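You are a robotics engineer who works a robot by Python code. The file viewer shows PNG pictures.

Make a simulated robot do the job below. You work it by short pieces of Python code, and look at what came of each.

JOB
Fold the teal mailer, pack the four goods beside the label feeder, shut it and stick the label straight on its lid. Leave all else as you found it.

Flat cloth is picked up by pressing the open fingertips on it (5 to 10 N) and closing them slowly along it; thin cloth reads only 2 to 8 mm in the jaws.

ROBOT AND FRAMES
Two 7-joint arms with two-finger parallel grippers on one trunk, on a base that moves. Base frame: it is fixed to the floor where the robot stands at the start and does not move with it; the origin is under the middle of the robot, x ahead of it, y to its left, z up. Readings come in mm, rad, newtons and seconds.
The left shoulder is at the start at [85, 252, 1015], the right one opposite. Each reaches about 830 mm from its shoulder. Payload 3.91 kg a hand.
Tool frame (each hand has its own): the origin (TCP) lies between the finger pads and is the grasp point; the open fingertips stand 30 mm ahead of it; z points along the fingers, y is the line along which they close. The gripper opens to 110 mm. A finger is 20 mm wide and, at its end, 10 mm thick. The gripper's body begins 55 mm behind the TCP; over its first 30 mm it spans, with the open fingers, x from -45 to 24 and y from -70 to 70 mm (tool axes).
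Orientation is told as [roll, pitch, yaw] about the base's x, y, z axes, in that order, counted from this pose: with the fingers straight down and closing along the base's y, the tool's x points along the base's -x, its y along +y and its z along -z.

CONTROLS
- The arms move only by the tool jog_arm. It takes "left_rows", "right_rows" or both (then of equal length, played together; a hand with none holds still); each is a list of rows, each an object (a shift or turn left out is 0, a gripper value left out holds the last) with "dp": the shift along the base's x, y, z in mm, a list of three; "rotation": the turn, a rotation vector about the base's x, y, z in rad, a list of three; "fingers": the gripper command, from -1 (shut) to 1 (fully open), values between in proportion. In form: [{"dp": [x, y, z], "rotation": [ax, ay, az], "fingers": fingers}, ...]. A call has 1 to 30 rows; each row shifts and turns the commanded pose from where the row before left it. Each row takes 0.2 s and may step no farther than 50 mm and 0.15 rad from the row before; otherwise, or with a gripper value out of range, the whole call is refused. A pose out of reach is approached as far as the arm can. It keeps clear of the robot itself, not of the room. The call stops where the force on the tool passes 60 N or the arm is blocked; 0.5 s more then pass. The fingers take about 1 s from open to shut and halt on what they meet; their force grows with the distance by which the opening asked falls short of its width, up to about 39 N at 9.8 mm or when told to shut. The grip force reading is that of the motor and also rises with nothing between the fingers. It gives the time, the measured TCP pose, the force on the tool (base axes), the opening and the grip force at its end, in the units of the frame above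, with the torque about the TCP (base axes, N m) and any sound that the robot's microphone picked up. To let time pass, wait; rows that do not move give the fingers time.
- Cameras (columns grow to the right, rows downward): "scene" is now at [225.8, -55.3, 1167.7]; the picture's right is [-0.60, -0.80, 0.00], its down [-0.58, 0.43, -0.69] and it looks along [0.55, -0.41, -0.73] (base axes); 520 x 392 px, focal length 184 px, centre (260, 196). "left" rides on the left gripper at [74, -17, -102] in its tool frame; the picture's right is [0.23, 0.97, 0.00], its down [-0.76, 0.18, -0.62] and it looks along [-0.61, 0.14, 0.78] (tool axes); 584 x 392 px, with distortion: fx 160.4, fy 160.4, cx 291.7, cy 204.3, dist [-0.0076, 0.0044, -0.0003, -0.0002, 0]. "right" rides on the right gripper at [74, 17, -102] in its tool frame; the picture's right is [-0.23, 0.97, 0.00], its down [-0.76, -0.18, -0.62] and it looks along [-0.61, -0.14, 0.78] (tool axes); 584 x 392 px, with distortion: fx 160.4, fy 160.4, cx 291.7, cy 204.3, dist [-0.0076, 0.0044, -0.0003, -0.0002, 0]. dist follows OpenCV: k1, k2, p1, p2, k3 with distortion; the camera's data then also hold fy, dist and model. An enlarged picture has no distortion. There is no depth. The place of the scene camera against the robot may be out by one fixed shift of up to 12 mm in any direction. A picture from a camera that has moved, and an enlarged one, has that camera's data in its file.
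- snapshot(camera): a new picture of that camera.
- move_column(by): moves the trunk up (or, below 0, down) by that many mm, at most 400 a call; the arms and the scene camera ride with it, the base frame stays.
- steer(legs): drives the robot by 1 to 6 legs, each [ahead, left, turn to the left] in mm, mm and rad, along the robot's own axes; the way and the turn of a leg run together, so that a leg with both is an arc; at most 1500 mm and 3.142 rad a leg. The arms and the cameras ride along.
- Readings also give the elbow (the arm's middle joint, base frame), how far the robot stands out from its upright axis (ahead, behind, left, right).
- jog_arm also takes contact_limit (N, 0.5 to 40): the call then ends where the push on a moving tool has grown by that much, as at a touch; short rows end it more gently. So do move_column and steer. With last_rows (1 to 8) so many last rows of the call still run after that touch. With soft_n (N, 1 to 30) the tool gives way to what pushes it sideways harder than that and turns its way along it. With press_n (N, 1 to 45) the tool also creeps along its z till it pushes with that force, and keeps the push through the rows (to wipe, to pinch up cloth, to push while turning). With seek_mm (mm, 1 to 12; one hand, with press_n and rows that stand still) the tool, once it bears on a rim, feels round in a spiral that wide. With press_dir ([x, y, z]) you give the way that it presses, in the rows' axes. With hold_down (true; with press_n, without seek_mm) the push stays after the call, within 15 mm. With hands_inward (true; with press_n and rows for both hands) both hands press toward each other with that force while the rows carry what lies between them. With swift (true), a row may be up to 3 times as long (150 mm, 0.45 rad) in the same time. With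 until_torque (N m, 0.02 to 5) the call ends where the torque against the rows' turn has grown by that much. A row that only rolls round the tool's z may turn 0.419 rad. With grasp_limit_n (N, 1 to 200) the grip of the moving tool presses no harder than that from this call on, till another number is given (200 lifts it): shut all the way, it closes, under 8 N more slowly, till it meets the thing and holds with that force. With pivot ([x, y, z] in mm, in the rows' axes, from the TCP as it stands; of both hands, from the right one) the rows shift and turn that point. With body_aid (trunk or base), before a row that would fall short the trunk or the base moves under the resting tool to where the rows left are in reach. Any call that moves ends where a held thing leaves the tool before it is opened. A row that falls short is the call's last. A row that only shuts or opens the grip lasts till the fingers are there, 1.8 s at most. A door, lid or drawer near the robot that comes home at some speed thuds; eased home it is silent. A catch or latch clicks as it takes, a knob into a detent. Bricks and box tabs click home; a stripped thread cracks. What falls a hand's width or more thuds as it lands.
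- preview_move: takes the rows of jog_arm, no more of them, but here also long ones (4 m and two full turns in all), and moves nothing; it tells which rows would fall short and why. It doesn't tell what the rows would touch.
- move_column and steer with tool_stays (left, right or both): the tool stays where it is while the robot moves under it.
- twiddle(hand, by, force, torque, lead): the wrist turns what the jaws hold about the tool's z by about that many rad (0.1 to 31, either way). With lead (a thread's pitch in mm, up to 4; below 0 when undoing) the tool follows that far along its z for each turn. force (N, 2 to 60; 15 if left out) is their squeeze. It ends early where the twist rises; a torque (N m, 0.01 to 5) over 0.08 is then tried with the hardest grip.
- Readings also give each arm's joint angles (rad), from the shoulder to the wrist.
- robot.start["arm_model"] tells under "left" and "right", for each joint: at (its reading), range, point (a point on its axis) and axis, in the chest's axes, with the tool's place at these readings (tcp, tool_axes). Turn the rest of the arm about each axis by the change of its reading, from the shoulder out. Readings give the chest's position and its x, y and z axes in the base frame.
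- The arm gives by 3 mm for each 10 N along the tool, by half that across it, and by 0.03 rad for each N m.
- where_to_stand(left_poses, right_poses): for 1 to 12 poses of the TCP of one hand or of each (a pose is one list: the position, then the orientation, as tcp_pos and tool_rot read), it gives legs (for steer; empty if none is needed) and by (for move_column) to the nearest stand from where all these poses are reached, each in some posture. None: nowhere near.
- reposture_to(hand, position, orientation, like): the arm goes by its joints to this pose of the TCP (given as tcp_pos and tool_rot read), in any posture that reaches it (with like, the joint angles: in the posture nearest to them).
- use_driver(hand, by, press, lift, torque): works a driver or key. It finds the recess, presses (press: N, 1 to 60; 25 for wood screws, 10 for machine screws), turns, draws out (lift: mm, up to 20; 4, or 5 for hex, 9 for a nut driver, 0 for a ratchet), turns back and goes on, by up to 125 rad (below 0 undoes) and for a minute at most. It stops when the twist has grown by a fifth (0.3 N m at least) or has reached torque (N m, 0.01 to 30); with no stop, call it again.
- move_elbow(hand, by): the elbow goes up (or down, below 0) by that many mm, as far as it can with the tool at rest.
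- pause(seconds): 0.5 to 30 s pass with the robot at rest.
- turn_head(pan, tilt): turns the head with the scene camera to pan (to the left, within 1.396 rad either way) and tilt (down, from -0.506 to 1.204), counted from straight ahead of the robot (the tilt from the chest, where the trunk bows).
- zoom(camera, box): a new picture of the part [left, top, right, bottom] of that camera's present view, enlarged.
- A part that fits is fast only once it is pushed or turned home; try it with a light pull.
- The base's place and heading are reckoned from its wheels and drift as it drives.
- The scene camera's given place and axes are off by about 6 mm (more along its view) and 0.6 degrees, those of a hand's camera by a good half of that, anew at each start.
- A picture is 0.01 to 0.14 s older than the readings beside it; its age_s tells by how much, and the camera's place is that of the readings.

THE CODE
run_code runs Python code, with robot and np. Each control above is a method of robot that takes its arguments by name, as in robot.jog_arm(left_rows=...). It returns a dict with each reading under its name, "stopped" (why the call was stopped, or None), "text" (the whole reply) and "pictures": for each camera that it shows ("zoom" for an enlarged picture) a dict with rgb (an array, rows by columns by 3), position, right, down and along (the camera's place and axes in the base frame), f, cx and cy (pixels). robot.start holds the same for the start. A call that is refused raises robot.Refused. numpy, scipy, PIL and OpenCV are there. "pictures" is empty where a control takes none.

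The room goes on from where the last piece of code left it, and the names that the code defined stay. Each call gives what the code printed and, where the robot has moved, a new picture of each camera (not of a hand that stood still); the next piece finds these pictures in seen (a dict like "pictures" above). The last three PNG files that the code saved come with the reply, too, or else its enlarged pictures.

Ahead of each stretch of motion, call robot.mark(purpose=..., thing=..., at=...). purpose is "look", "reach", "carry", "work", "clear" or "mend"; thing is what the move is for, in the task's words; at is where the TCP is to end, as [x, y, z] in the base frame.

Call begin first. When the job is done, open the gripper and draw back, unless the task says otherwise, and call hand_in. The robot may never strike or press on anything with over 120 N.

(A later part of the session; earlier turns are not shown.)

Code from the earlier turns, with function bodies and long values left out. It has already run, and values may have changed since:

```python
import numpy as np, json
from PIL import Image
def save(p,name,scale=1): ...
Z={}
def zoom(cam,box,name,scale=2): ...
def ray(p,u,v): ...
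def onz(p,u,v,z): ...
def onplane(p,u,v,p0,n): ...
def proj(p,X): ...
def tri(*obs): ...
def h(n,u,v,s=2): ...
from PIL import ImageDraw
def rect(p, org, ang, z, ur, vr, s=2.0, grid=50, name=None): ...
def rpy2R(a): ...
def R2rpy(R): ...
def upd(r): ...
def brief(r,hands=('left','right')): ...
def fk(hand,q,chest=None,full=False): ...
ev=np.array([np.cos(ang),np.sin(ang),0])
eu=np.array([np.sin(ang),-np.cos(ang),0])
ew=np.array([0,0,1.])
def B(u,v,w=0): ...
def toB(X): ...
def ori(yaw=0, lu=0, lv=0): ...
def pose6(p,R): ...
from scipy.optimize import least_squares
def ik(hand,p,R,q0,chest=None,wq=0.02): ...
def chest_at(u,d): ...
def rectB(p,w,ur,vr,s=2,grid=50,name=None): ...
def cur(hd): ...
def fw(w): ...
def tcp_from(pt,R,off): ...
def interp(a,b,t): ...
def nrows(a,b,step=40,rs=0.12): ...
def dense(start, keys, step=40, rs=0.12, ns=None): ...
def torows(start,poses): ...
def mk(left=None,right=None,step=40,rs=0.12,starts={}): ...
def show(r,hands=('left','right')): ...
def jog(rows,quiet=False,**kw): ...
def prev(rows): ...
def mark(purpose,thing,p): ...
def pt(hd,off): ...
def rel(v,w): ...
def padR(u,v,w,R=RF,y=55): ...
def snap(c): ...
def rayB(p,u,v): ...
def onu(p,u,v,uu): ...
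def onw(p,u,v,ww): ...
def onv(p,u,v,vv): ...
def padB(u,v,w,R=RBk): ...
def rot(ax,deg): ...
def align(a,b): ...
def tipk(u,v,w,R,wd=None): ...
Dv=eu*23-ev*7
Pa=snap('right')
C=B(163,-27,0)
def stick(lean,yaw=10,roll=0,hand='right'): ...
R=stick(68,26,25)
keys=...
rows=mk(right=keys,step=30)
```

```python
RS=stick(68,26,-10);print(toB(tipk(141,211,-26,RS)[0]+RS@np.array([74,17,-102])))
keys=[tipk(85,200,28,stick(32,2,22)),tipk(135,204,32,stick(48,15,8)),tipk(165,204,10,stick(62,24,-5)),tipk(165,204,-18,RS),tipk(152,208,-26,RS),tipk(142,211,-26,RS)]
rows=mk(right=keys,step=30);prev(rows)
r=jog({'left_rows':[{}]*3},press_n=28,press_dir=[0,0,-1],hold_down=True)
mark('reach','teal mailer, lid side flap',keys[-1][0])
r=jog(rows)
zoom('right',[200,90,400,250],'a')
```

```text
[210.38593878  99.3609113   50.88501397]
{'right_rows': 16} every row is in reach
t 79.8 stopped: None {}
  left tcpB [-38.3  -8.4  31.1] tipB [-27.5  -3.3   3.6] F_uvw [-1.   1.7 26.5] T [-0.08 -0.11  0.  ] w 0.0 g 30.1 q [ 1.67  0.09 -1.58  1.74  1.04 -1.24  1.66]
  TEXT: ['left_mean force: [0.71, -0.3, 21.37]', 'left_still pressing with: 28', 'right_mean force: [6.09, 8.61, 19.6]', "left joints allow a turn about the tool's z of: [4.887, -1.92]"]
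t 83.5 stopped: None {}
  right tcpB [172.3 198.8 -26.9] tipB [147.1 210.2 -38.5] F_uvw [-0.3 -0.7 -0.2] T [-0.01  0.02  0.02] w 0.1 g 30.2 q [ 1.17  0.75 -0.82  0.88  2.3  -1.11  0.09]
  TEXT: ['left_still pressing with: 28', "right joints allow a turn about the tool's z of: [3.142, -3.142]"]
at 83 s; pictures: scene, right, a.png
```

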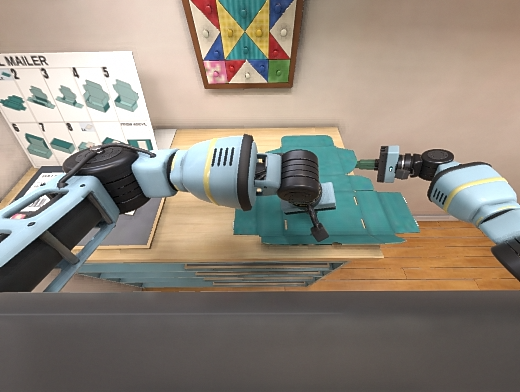

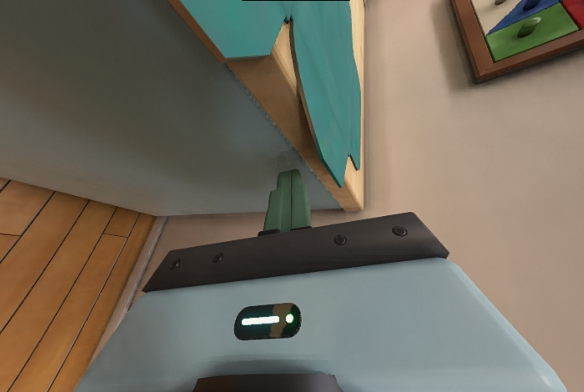

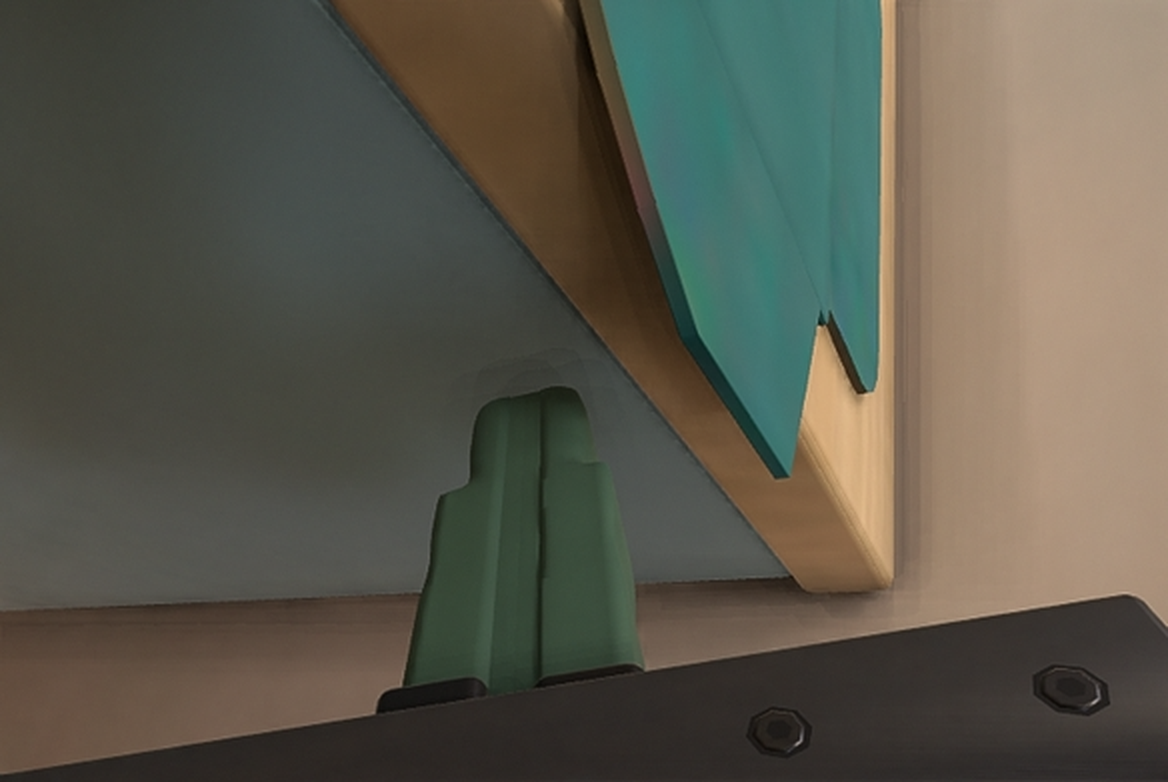

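```python
print('flap far',onw(*h('a',789,476),1),'near',onw(*h('a',694,334),1))
print('table top edge',onw(*h('a',806,425),-1.5),onw(*h('a',885,580),-1.5),onw(*h('a',803,450),-4))
print('table low edge',onu(*h('a',800,585),127),onu(*h('a',500,220),127))
p,R=cur('right')
for off in ([0,0,30],[10,8,28],[-10,8,28],[0,10,20],[0,11,7],[0,17,3]): print(off,pt('right',off))
```

```text
flap far [145.8 233.6   1. ] near [147.5 185.1   1. ]
table top edge [123.6 252.5  -1.5] [124.6 349.2  -1.5] [125.4 260.   -4. ]
table low edge [127.  344.4 -26.5] [127.  173.  -28.7]
[0, 0, 30] [147.1 210.2 -38.5]
[10, 8, 28] [142.  203.4 -28.7]
[-10, 8, 28] [151.4 220.7 -32.2]
[0, 10, 20] [152.9 209.7 -25.6]
[0, 11, 7] [163.5 205.1 -19.7]
[0, 17, 3] [165.3 205.5 -12.7]
at 83 s; pictures: none, as the robot has not moved
```

```python
def lidtip(th,u,rho=142,off=13):
    t=np.radians(th); return (u,67+rho*np.cos(t)+off*np.sin(t),rho*np.sin(t)-off*np.cos(t))
keys=[tipk(139,209,-34,RS),tipk(136,209,-26,RS),tipk(136,209,-16,RS)]
for th,u in [(2,136),(5,136),(9,136),(13,134),(18,130),(24,127),(31,126),(39,126)]:
    keys.append(tipk(*lidtip(th,u),RS))
rows=mk(right=keys,step=30)
mark('work','teal mailer, fold the back wall up',keys[-1][0])
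r=jog(rows);show(r,['left'])
```

```text
t 86.1 stopped: None {}
  right tcpB [152.2 170.2  89.4] tipB [127.2 182.3  78.1] F_uvw [ 2.3 -1.6 -3.4] T [-0.04 -0.13  0.01] w 0.1 g 30.0 q [ 1.19  1.01 -0.84  1.4   2.3  -0.91  0.43]
  TEXT: ['left_still pressing with: 28', "right joints allow a turn about the tool's z of: [2.793, -3.491]"]
t 86.1 stopped: None {}
  left tcpB [-37.8  -9.   31.3] tipB [-27.2  -4.1   3.7] F_uvw [-4.5 -0.7 28.4] T [-0.16 -0.04  0.01] w 0.0 g 30.5 q [ 1.68  0.09 -1.58  1.74  1.05 -1.24  1.66]
  TEXT: ['left_still pressing with: 28', "right joints allow a turn about the tool's z of: [2.793, -3.491]"]
at 86 s; pictures: scene, right
```

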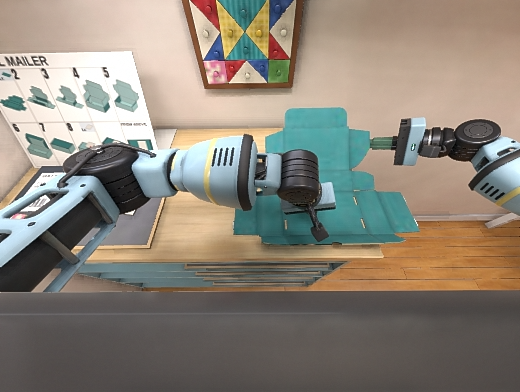

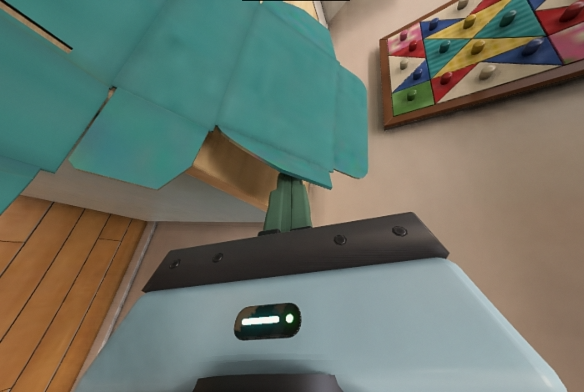

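```python
zoom('scene',[260,95,400,200],'a')
zoom('right',[60,30,400,250],'b')
```

```text
at 86 s; pictures: a.png, b.png
```

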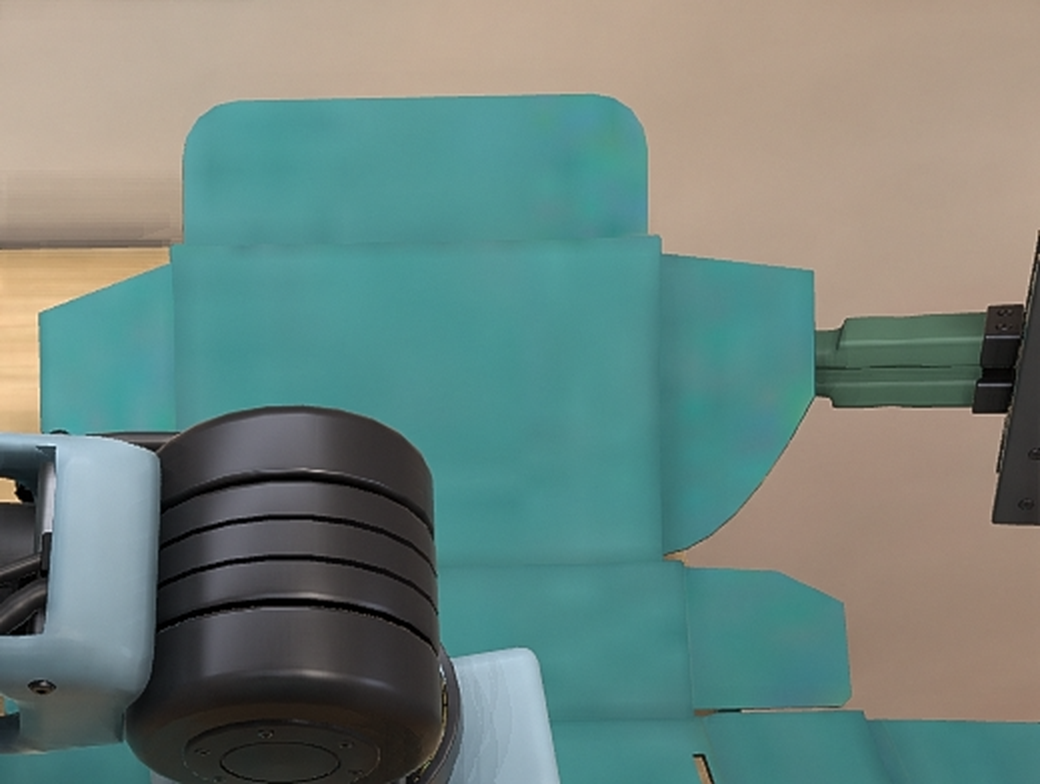

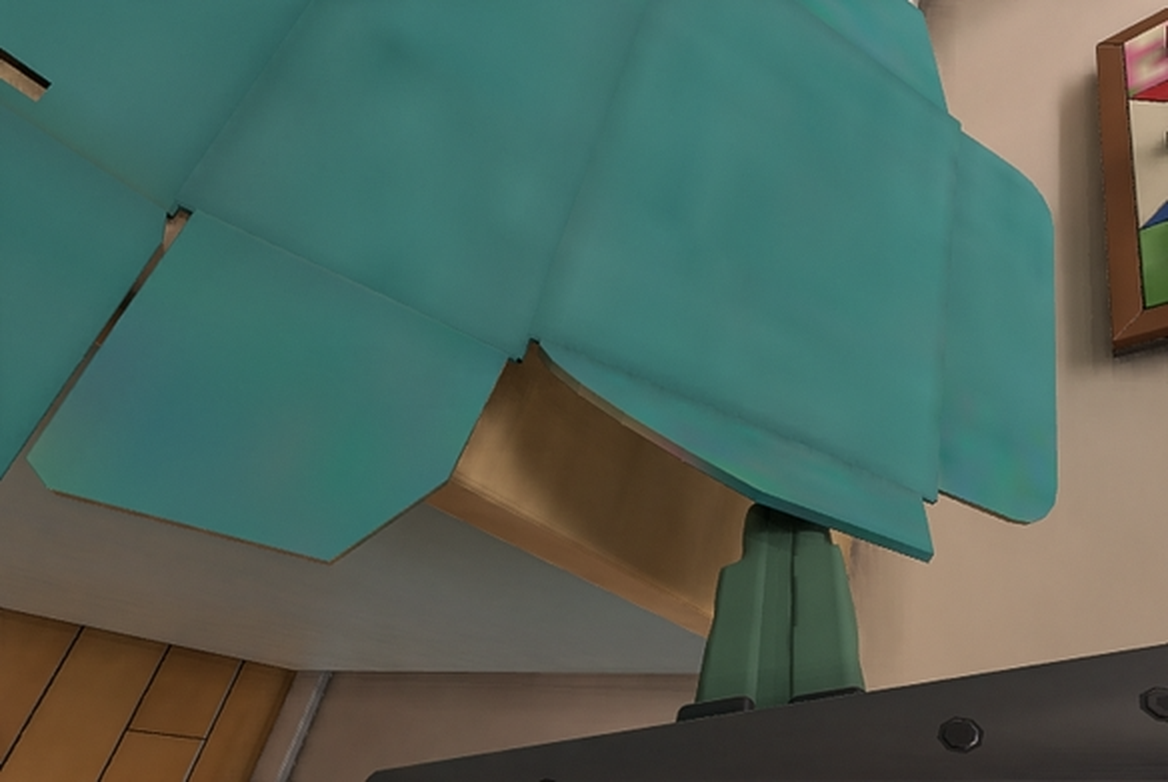

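```python
c0=onw(*h('b',190,209),1);print('crease',c0)
for uu in (103,105,107): print('wall top',onu(*h('b',521,358),uu))
for uu in (93,95,97): print('lid shoulder',onu(*h('b',938,498),uu))
for uu in (140,143,146): print('flap',onu(*h('b',931,556),uu))
print(tri(h('a',686,563),h('b',521,358)), [toB(tri(h('a',*x),h('b',*y))[0]).round(1) for x,y in [((686,563),(521,358)),((661,236),(938,498)),((814,271),(931,556)),((695,712),(190,209))]])
```

```text
crease [104.7  70.3   1. ]
wall top [103.  124.2  27.9]
wall top [105.  123.1  30.6]
wall top [107.  122.   33.3]
lid shoulder [ 93.  231.7  99.8]
lid shoulder [ 95.  228.6 100.8]
lid shoulder [ 97.  225.5 101.9]
flap [140.  182.3 115.8]
flap [143.  176.4 117.9]
flap [146.  170.6 119.9]
(array([ 497.7, -553.3,  893.5]), [2.5, 2.5]) [array([112.2, 120.8,  42.5]), array([ 99.4, 228.5, 108.4]), array([140.7, 189.4, 121.5]), array([112.9,  70.5,  14.9])]
at 86 s; pictures: none, as the robot has not moved
```

```python
keys=[]
for th,u,ln,yw,rl in [(44,122,68,22,-9),(51,118,67,17,-8),(59,115,66,11,-6),(67,113,65,6,-4),(75,112,64,2,-2),(83,112,63,-2,0),(90,112,62,-4,0)]:
    keys.append(tipk(*lidtip(th,u),stick(ln,yw,rl)))
rows=mk(right=keys,step=30);prev(rows)
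mark('work','teal mailer, fold the back wall up',keys[-1][0])
r=jog(rows);show(r,['left'])
zoom('scene',[240,60,420,215],'a')
Pa=snap('right');save(Pa,'b.png',2)
```

```text
{'right_rows': 8} every row is in reach
t 88.2 stopped: None {}
  right tcpB [137.4  84.5 154.9] tipB [111.   82.7 140.8] F_uvw [ 1.6  2.3 -0.8] T [ 0.04 -0.05 -0.05] w 0.1 g 30.1 q [ 1.32  1.07 -0.83  1.51  2.31 -1.42  0.22]
  TEXT: ['left_still pressing with: 28', "right joints allow a turn about the tool's z of: [2.967, -3.316]"]
t 88.2 stopped: None {}
  left tcpB [-37.8  -8.9  31.3] tipB [-27.2  -4.    3.7] F_uvw [-4.  -1.6 28.6] T [-0.15 -0.01 -0.04] w 0.0 g 30.3 q [ 1.67  0.09 -1.58  1.74  1.05 -1.24  1.66]
  TEXT: ['left_still pressing with: 28', "right joints allow a turn about the tool's z of: [2.967, -3.316]"]
at 88 s; pictures: scene, right, a.png, b.png
```

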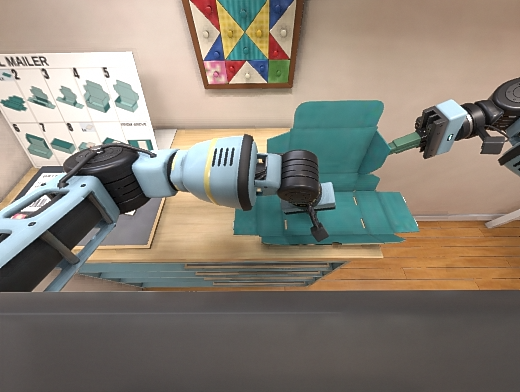

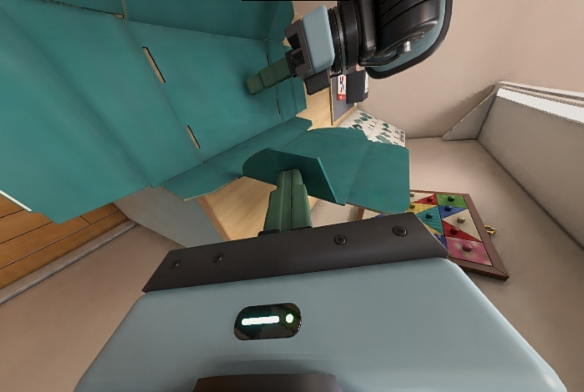

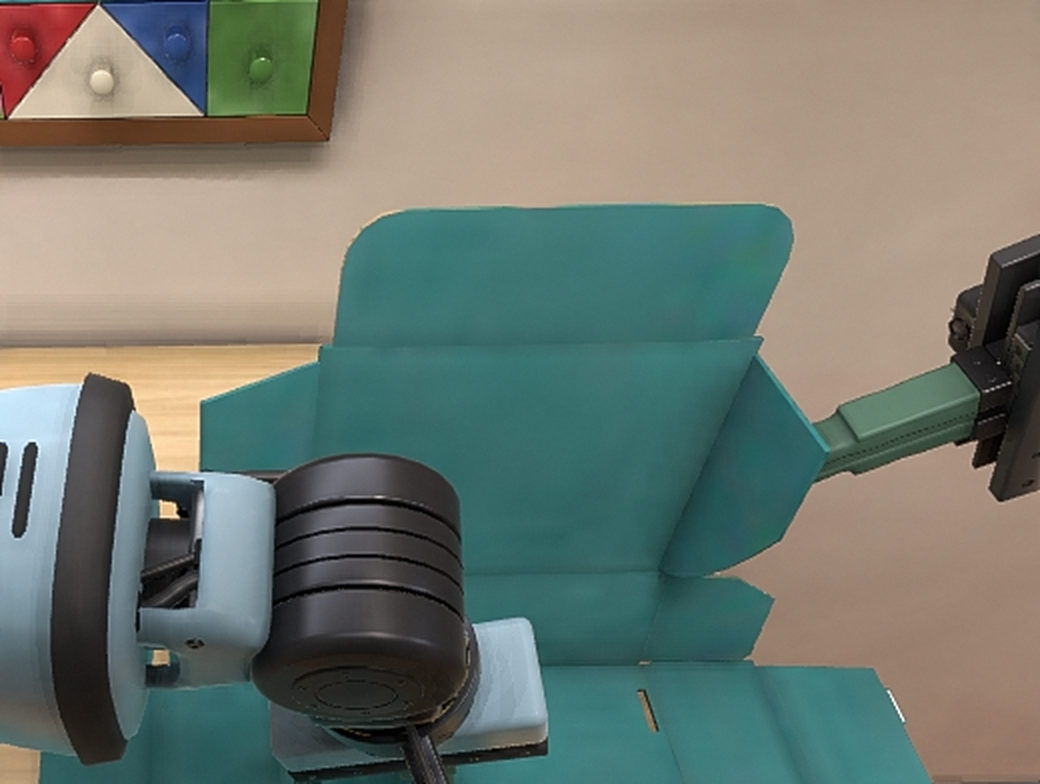

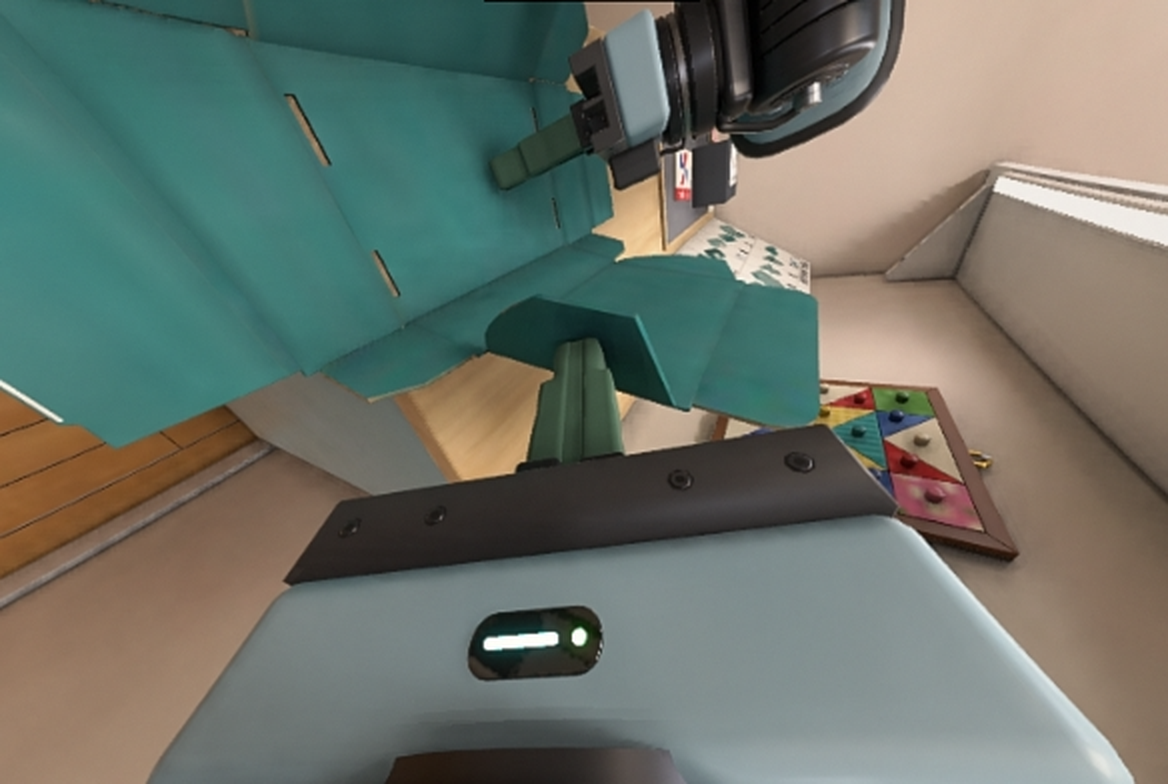

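```python
print('crease',onw(Pa,403/2,327/2,1),'wall top',onu(Pa,478/2,357/2,105),'lid sh',onu(Pa,689/2,408/2,95))
keys=[]
for th,u,ln,yw,rl in [(80,118,63,0,0),(68,124,64,4,0),(56,130,64,9,0),(44,134,64,14,0),(33,136,64,18,0)]:
    keys.append(tipk(*lidtip(th,u),stick(ln,yw,rl)))
rows=mk(right=keys,step=35);prev(rows)
mark('clear','teal mailer, lid',keys[-1][0])
r=jog(rows)
zoom('scene',[240,60,420,215],'a')
Pb=snap('right');save(Pb,'b.png',2)
```

```text
crease [106.3  69.4   1. ] wall top [105.   88.9  61.7] lid sh [ 95.  114.4 186.4]
{'right_rows': 5} every row is in reach
t 89.6 stopped: None {}
  right tcpB [164.4 183.6  80.6] tipB [138.6 191.9  67.7] F_uvw [-0.3 -1.2 -0.5] T [ 0.   -0.02 -0.03] w 0.1 g 30.1 q [ 1.29  0.91 -0.84  1.18  2.24 -1.17  0.17]
  TEXT: ['left_still pressing with: 28', "right joints allow a turn about the tool's z of: [2.967, -3.316]"]
at 90 s; pictures: scene, right, a.png, b.png
```

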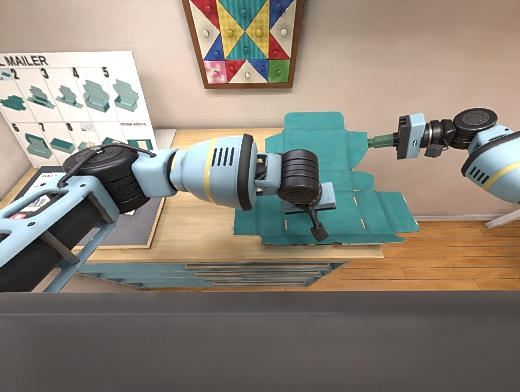

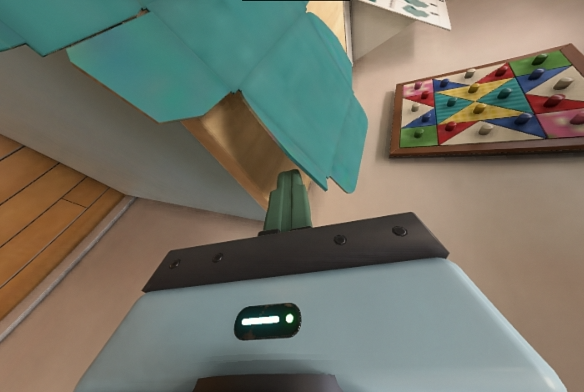

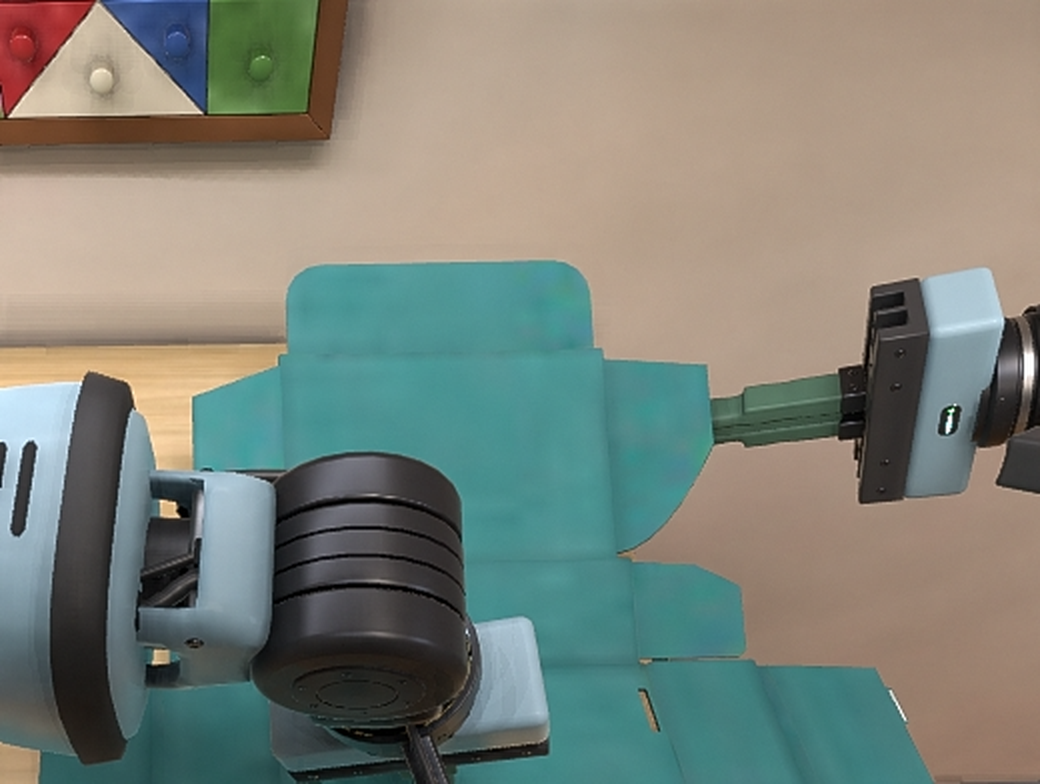

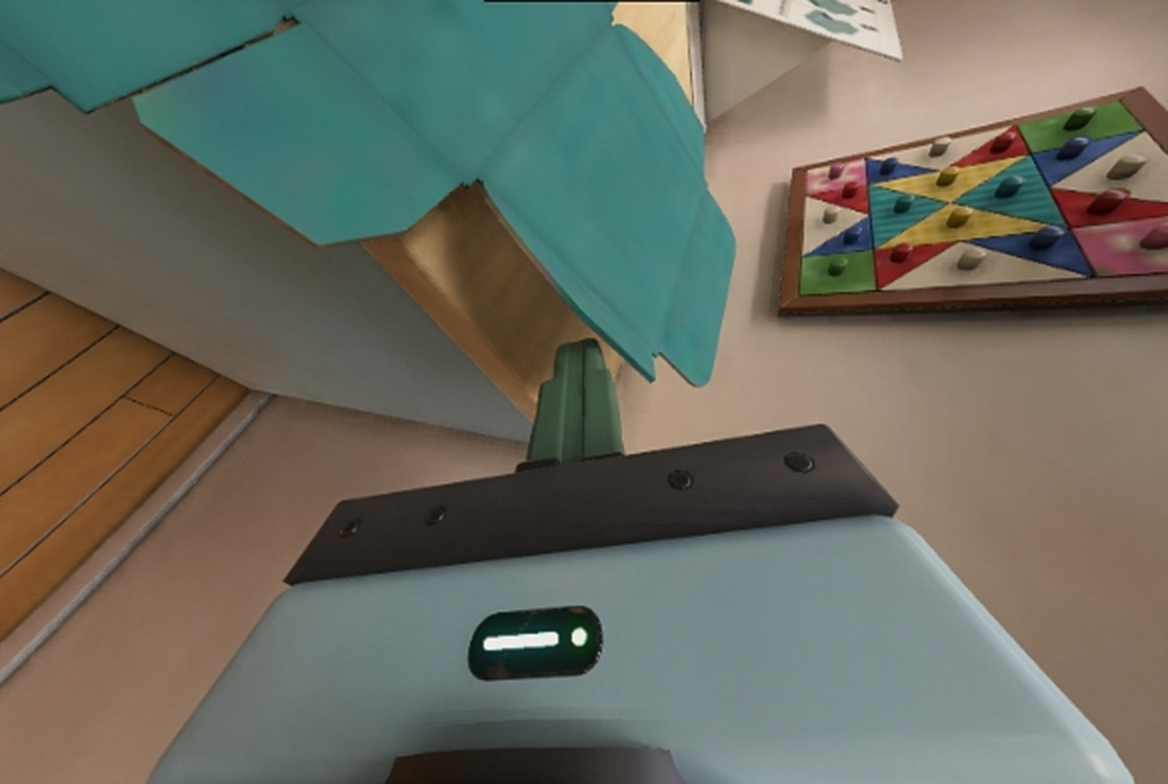

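```python
G=dict(u0=0,v0=0,yaw=0,front=55,back=30,lid=0,tuck=0,dL=0,dR=33,eFL=0,eFR=0,eBL=0,eBR=0,AL=0,BL=0,CL=0,AR=0,BR=0,CR=0)
def panels(g):
    X,Y,Zv=np.eye(3); out={}
    def fold(d,n,deg): t=np.radians(deg); return d*np.cos(t)+n*np.sin(t), n*np.cos(t)-d*np.sin(t)
    def poly(o,a,d,pts): return np.array([o+a*x+d*y for x,y in pts])
    o0=np.array([0,0,1.])
    out['base']=poly(o0,X,Y,[(-107.5,-67),(107.5,-67),(107.5,67),(-107.5,67)])
    for s,S_ in((1,'R'),(-1,'L')):
        for t in (1,-1): out['slot'+S_+('B' if t>0 else 'F')]=poly(o0,X*s,Y*t,[(98.7,21),(103.3,21),(103.3,49),(98.7,49)])
    for t,nm,T in((-1,'front','F'),(1,'back','B')):
        o=o0+Y*t*67; d,n=fold(Y*t,Zv,g[nm])
        out[nm]=poly(o,X,d,[(-104.5,0),(104.5,0),(104.5,63.7),(-104.5,63.7)])
        for s,S_ in((1,'R'),(-1,'L')):
            de,ne=fold(X*s,n,g['e'+T+S_])
            out['e'+T+S_]=poly(o+X*s*104.5,de,d,[(0,3),(59,3),(62,6),(62,46),(37,59),(0,61)])
        if t==1:
            o=o+d*64; d,n=fold(d,n,g['lid'])
            out['lid']=poly(o,X,d,[(-95.5,0),(95.5,0),(95.5,129.5),(-95.5,129.5)])
            for s,S_ in((1,'R'),(-1,'L')):
                de,ne=fold(X*s,n,g['d'+S_])
                out['d'+S_]=poly(o+X*s*95.5,de,d,[(0,3),(18,10),(36,29),(53,58),(53,105),(0,123)])
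            o=o+d*129; d,n=fold(d,n,g['tuck'])
            out['tuck']=poly(o,X,d,[(-90.5,0),(90.5,0),(90.5,40),(85,53),(72,58),(-72,58),(-85,53),(-90.5,40)])
    for s,S_ in((1,'R'),(-1,'L')):
        o=o0+X*s*107.5; d,n=fold(X*s,Zv,g['A'+S_])
        out['out'+S_]=poly(o,Y,d,[(-68,0),(68,0),(68,64),(-68,64)])
        o=o+d*64; d,n=fold(d,n,g['B'+S_])
        out['sp'+S_]=poly(o,Y,d,[(-64,0),(64,0),(64,7),(-64,7)])
        o=o+d*7; d,n=fold(d,n,g['C'+S_])
        out['in'+S_]=poly(o,Y,d,[(-64,0),(64,0),(61,61.5),(-61,61.5)])
        for t in (1,-1): out['tab'+S_+('B' if t>0 else 'F')]=poly(o,Y*t,d,[(22,61.5),(48,61.5),(46,65),(24,65)])
    a=np.radians(g['yaw']); Rz=np.array([[np.cos(a),-np.sin(a),0],[np.sin(a),np.cos(a),0],[0,0,1]])
    return {k:v@Rz.T+np.array([g['u0'],g['v0'],g.get('w0',0)]) for k,v in out.items()}
def fromB(Q): Q=np.asarray(Q,float); return C+Q[...,:1]*eu+Q[...,1:2]*ev+Q[...,2:3]*ew
def overlay(P,g,name,s=2,only=None,extra=[]):
    im=Image.fromarray(P['rgb']).resize((P['rgb'].shape[1]*s,P['rgb'].shape[0]*s),Image.LANCZOS); d=ImageDraw.Draw(im)
    polys=[Q for k,Q in panels(g).items() if not only or k in only]+[np.array(e,float) for e in extra]
    for Q in polys:
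        for a,b in zip(Q,np.roll(Q,-1,0)):
            X=fromB(np.linspace(a,b,10)); dz=(X-P['position'])@P['along']; ok=dz>0.35*np.linalg.norm(X-P['position'],axis=1)
            q=(proj(P,X)+0.5)*s-0.5
            for i in range(9):
                if ok[i] and ok[i+1]: d.line([*q[i],*q[i+1]],fill=(255,60,60))
    im.save(name)
def fit(obs,free,g=None,verbose=True):
    # obs: (picture,u,v,panel,index)
    g=dict(g or G)
    def f(x):
        gg=dict(g,**dict(zip(free,x))); pn=panels(gg); res=[]
        for P,u,v,k,i in obs:
            o,d=ray(P,u,v); e=fromB(pn[k][i])-o; res+=list(e-d*(e@d))
        return np.array(res)
    s=least_squares(f,[g.get(k,0) for k in free]); g.update({k:float(round(x,1)) for k,x in zip(free,s.x)})
    if verbose: print({k:g[k] for k in free},'res',np.linalg.norm(s.fun.reshape(-1,3),axis=1).round(1))
    return g
Z['Pb']=Pb;Z['Pa']=Pa
g=fit([(*h('Pb',466,184),'back',2),(*h('Pb',654,354),'lid',2),(*h('Pb',654,378),'dR',4),(*h('Pb',89,110),'outR',2),(*h('Pb',319,244),'eBR',3),(*h('Pb',290,19),'back',1)],['u0','v0','back','lid','dR'])
g2=fit([(*h('Pa',478,357),'back',2),(*h('Pa',689,408),'lid',2),(*h('Pa',636,316),'dR',4),(*h('Pa',403,327),'back',1),(*h('Pa',118,447),'inR',2),(*h('Pa',305,376),'outR',2),(*h('Pa',287,95),'slotRF',2)],['u0','v0','yaw','back','lid','dR'])
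G=g;overlay(Pb,G,'a.png');overlay(Pa,g2,'b.png')
```

```text
{'u0': -2.4, 'v0': 0.5, 'back': 23.0, 'lid': 2.7, 'dR': 35.8} res [1.4 2.5 1.6 2.5 0.7 4.2]
{'u0': -1.3, 'v0': 2.2, 'yaw': -0.1, 'back': 70.1, 'lid': 10.0, 'dR': 68.4} res [1.8 2.6 1.4 2.8 3.6 0.5 0.8]
at 90 s; pictures: a.png, b.png
```

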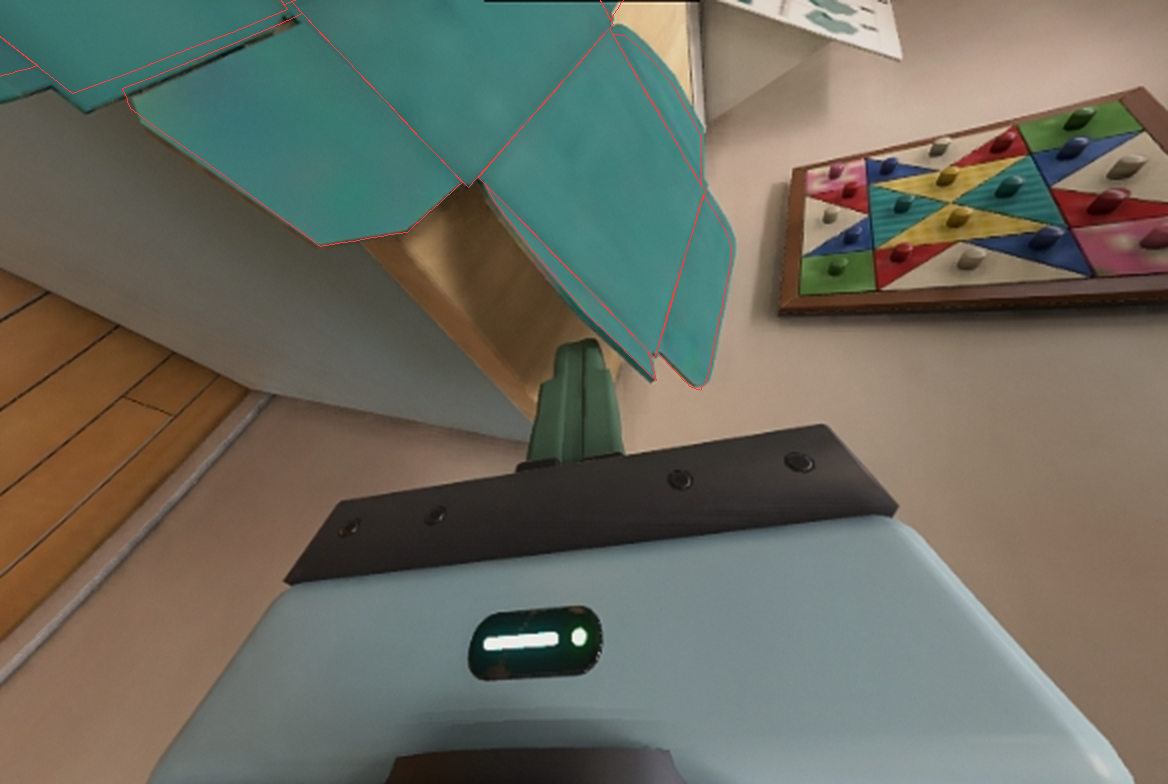

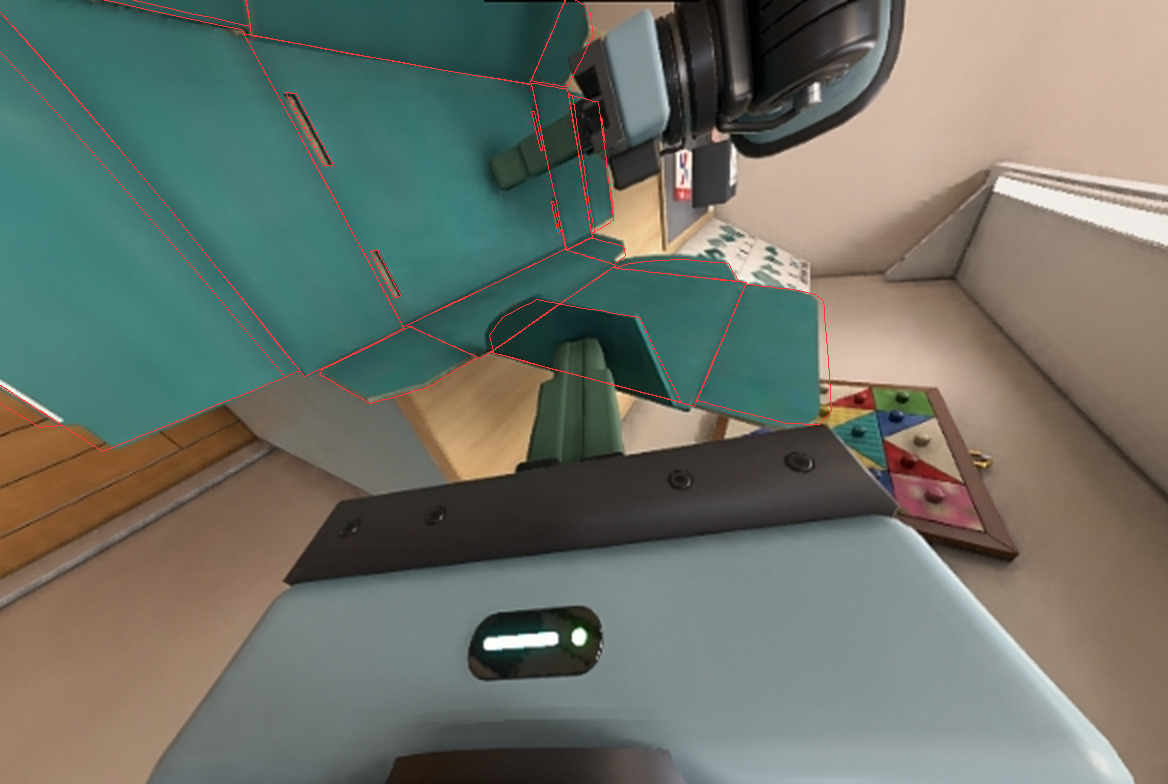

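```python
RH2=ori(-90,-15,0)
p,R=cur('left')
kl=[(p+ew*45-eu*8,R,0),tipk(-110,-2,62,ori(-40,-18,-5),80),tipk(-195,0,45,ori(-85,-15,0),80),tipk(-210,0,24,RH2,80)]
kr=[tipk(142,186,48,stick(64,12,0)),tipk(132,179,29,stick(64,5,0)),tipk(100,177,25,stick(64,1,0)),tipk(*lidtip(23.5,79,110,22),stick(64,0,0))]
rows=mk(left=kl,right=kr,step=35);prev(rows)
mark('reach','teal mailer, left side panel and lid',kl[-1][0])
r=jog(rows)
```

```text
{'left_rows': 16, 'right_rows': 16} every row is in reach
t 93.4 stopped: None {}
  left tcpB [-217.     1.5   40.2] tipB [-209.4    2.1   11.2] F_uvw [ 0.8 -0.1  0. ] T [0.05 0.02 0.02] w 80.3 g 0.0 q [ 1.83  0.56 -1.67  2.    1.38 -1.21 -0.11]
  right tcpB [104.  177.2  34.3] tipB [ 77.  177.3  21.1] F_uvw [ 0.5 -0.7  0.4] T [ 0.01  0.   -0.04] w 0.1 g 29.9 q [ 1.35  0.68 -0.89  0.93  2.17 -1.43 -0.05]
  TEXT: ["left joints allow a turn about the tool's z of: [2.793, -3.142]", "right joints allow a turn about the tool's z of: [3.142, -2.967]"]
at 93 s; pictures: scene, right, left
```

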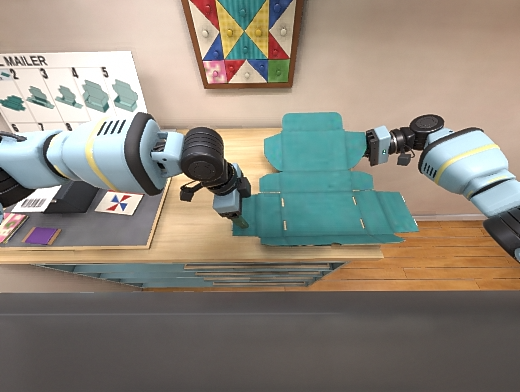

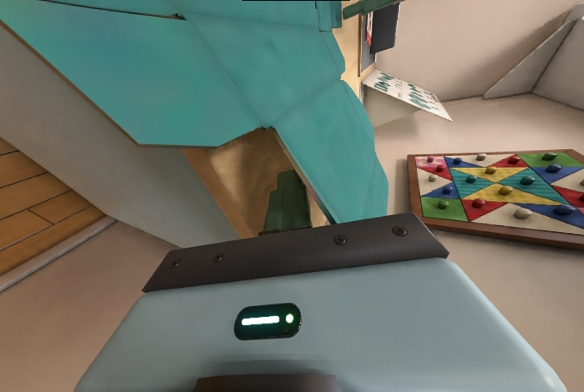

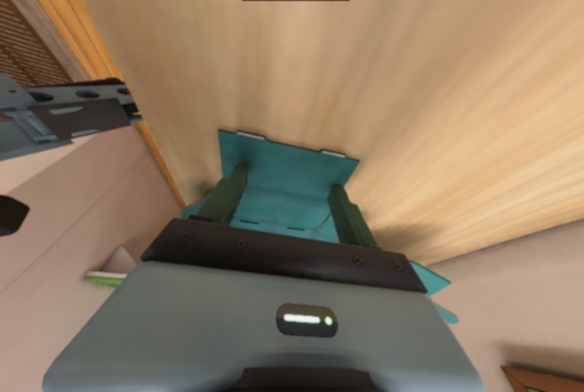

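```python
p,R=cur('left')
mark('work','teal mailer, hold the side panel down',p-ew*8)
r=jog(mk(left=[(p-ew*14,R)],step=2.5),contact_limit=4)
r=jog({'left_rows':[{}]*4},press_n=35,press_dir=[0,0,-1],hold_down=True)
keys=[]
for th in [27,33,41,50,60,70,80,90,100,110,120,130,140,149]:
    ln=np.interp(th,[23,90,170],[64,62,32]); u=np.interp(th,[23,60,120],[78,76,72])
    keys.append(tipk(*lidtip(th,u,110,15),stick(ln,0,0)))
rows=mk(right=keys,step=30);prev(rows)
mark('work','teal mailer, crease the back wall',keys[-1][0])
r=jog(rows);show(r,['left'])
zoom('scene',[220,120,430,280],'a')
Pa=snap('right');save(Pa,'b.png',2)
```

```text
t 94.8 stopped: stopped in row 5 (left hand): the force on the tool changed by as much as was asked; the commanded pose now lies on the row's line, as far along as the tool got {}
  left tcpB [-217.5    2.    33.5] tipB [-209.9    2.4    4.5] F_uvw [0.7 0.6 1.7] T [-0.05  0.04 -0.01] w 80.3 g 0.1 q [ 1.82  0.56 -1.67  2.    1.37 -1.2  -0.11]
  TEXT: ["left joints allow a turn about the tool's z of: [2.793, -3.142]", "stopped in row 5 (left hand): the force on the tool changed by as much as was asked; the commanded pose now lies on the row's line, as far along as the tool got"]
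t 96.0 stopped: None {}
  left tcpB [-218.5    1.5   33.3] tipB [-210.8    1.6    4.3] F_uvw [-4.5 -2.6 34.7] T [-0.81  0.17  0.04] w 80.4 g 0.9 q [ 1.81  0.56 -1.67  1.98  1.38 -1.2  -0.13]
  TEXT: ['left_mean force: [-0.93, 3.6, 23.56]', 'left_still pressing with: 35', 'right_mean force: [0.19, -0.15, -0.08]', "left joints allow a turn about the tool's z of: [2.793, -3.491]"]
{'right_rows': 14} every row is in reach
t 99.2 stopped: None {}
  right tcpB [ 91.1 -17.   96.3] tipB [ 71.8 -16.6  73.4] F_uvw [-2.9  4.5  1.6] T [ 0.13  0.07 -0.06] w 0.1 g 29.8 q [ 1.19  1.28 -0.9   2.11  1.88 -1.12  0.62]
  TEXT: ['left_still pressing with: 35', "right joints allow a turn about the tool's z of: [2.269, -3.665]"]
t 99.2 stopped: None {}
  left tcpB [-217.4    1.9   33. ] tipB [-209.6    1.9    4. ] F_uvw [-1.8 -3.8 35. ] T [-0.69  0.11 -0.33] w 80.4 g 0.7 q [ 1.81  0.56 -1.67  1.98  1.39 -1.2  -0.14]
  TEXT: ['left_still pressing with: 35', "right joints allow a turn about the tool's z of: [2.269, -3.665]"]
at 100 s; pictures: scene, right, left, a.png, b.png
```

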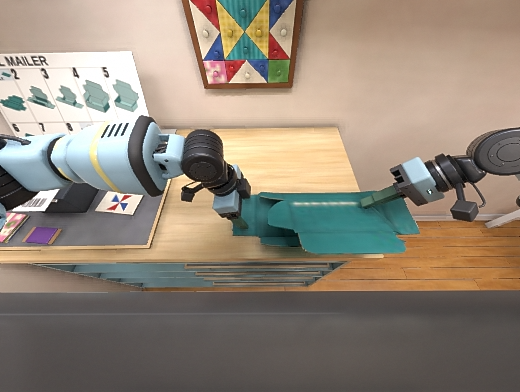

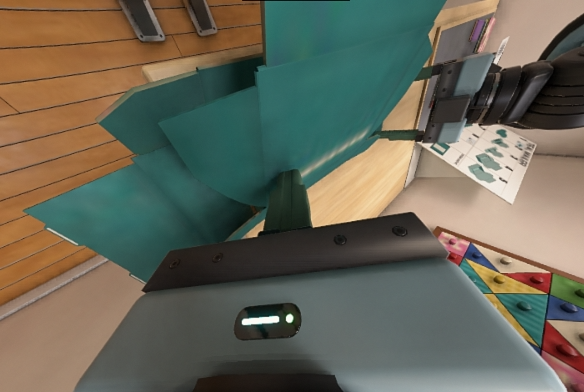

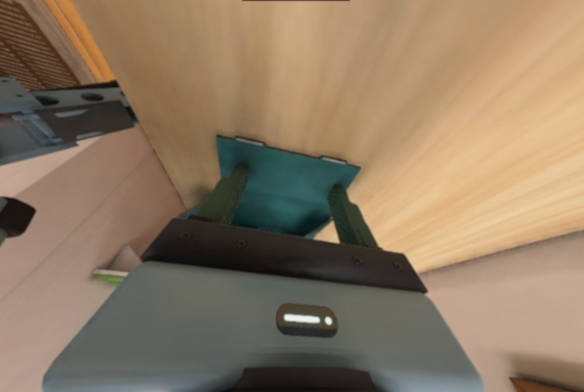

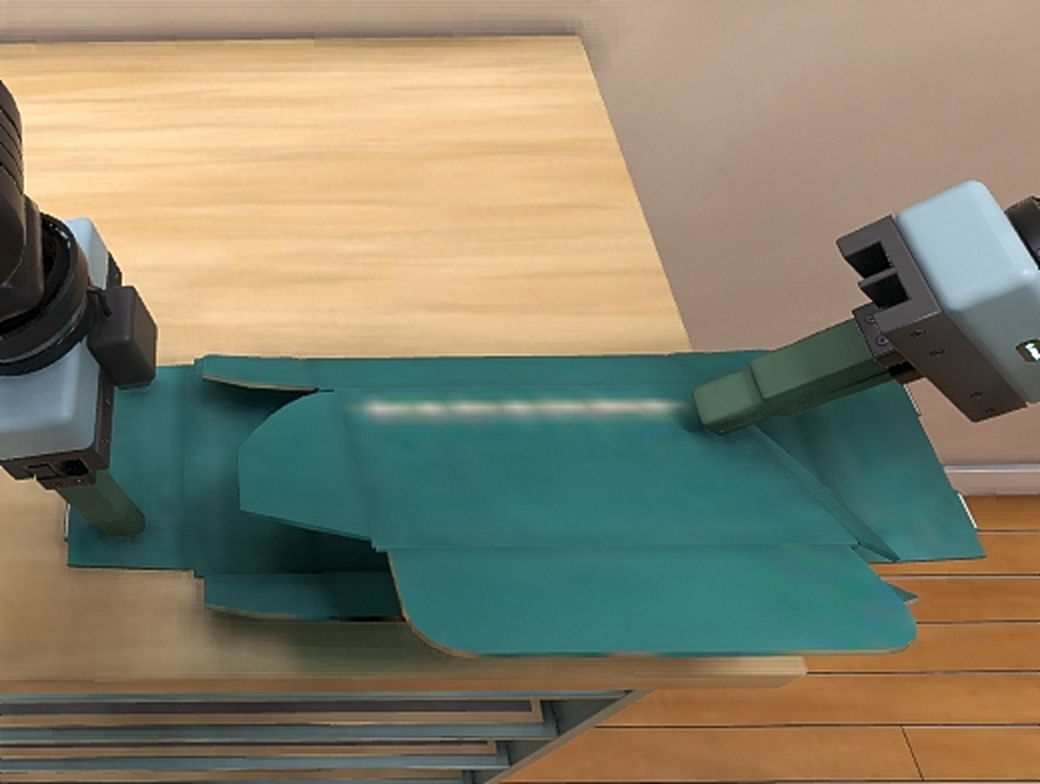

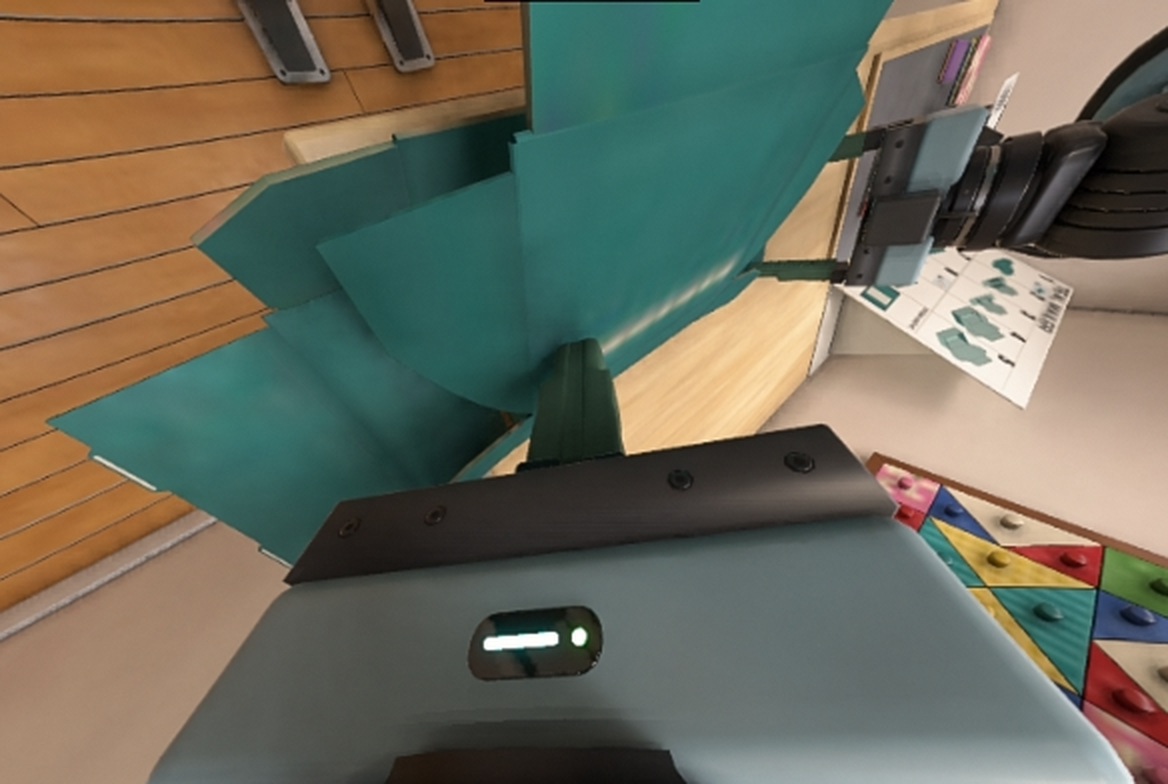

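```python
Z['Pa']=Pa
g=fit([(*h('Pa',514,133),'lid',2),(*h('Pa',317,246),'dR',4),(*h('Pa',47,421),'inR',3),(*h('Pa',265,316),'outR',3),(*h('Pa',394,137),'front',2),(*h('Pa',193,239),'eFR',3),(*h('Pa',866,45),'lid',3),(*h('Pa',526,415),'dR',0)],['u0','v0','yaw','back','lid','dR','front'],dict(G,back=130,lid=10))
overlay(Pa,g,'a.png');overlay(Z['a'],g,'b.png')
zoom('right',[200,110,400,250],'c')
```

```text
{'u0': -1.7, 'v0': -2.0, 'yaw': -0.3, 'back': 141.9, 'lid': 9.6, 'dR': 28.9, 'front': 51.1} res [0.3 0.7 2.9 1.6 1.2 0.9 1.8 4.6]
at 100 s; pictures: a.png, b.png, c.png
```

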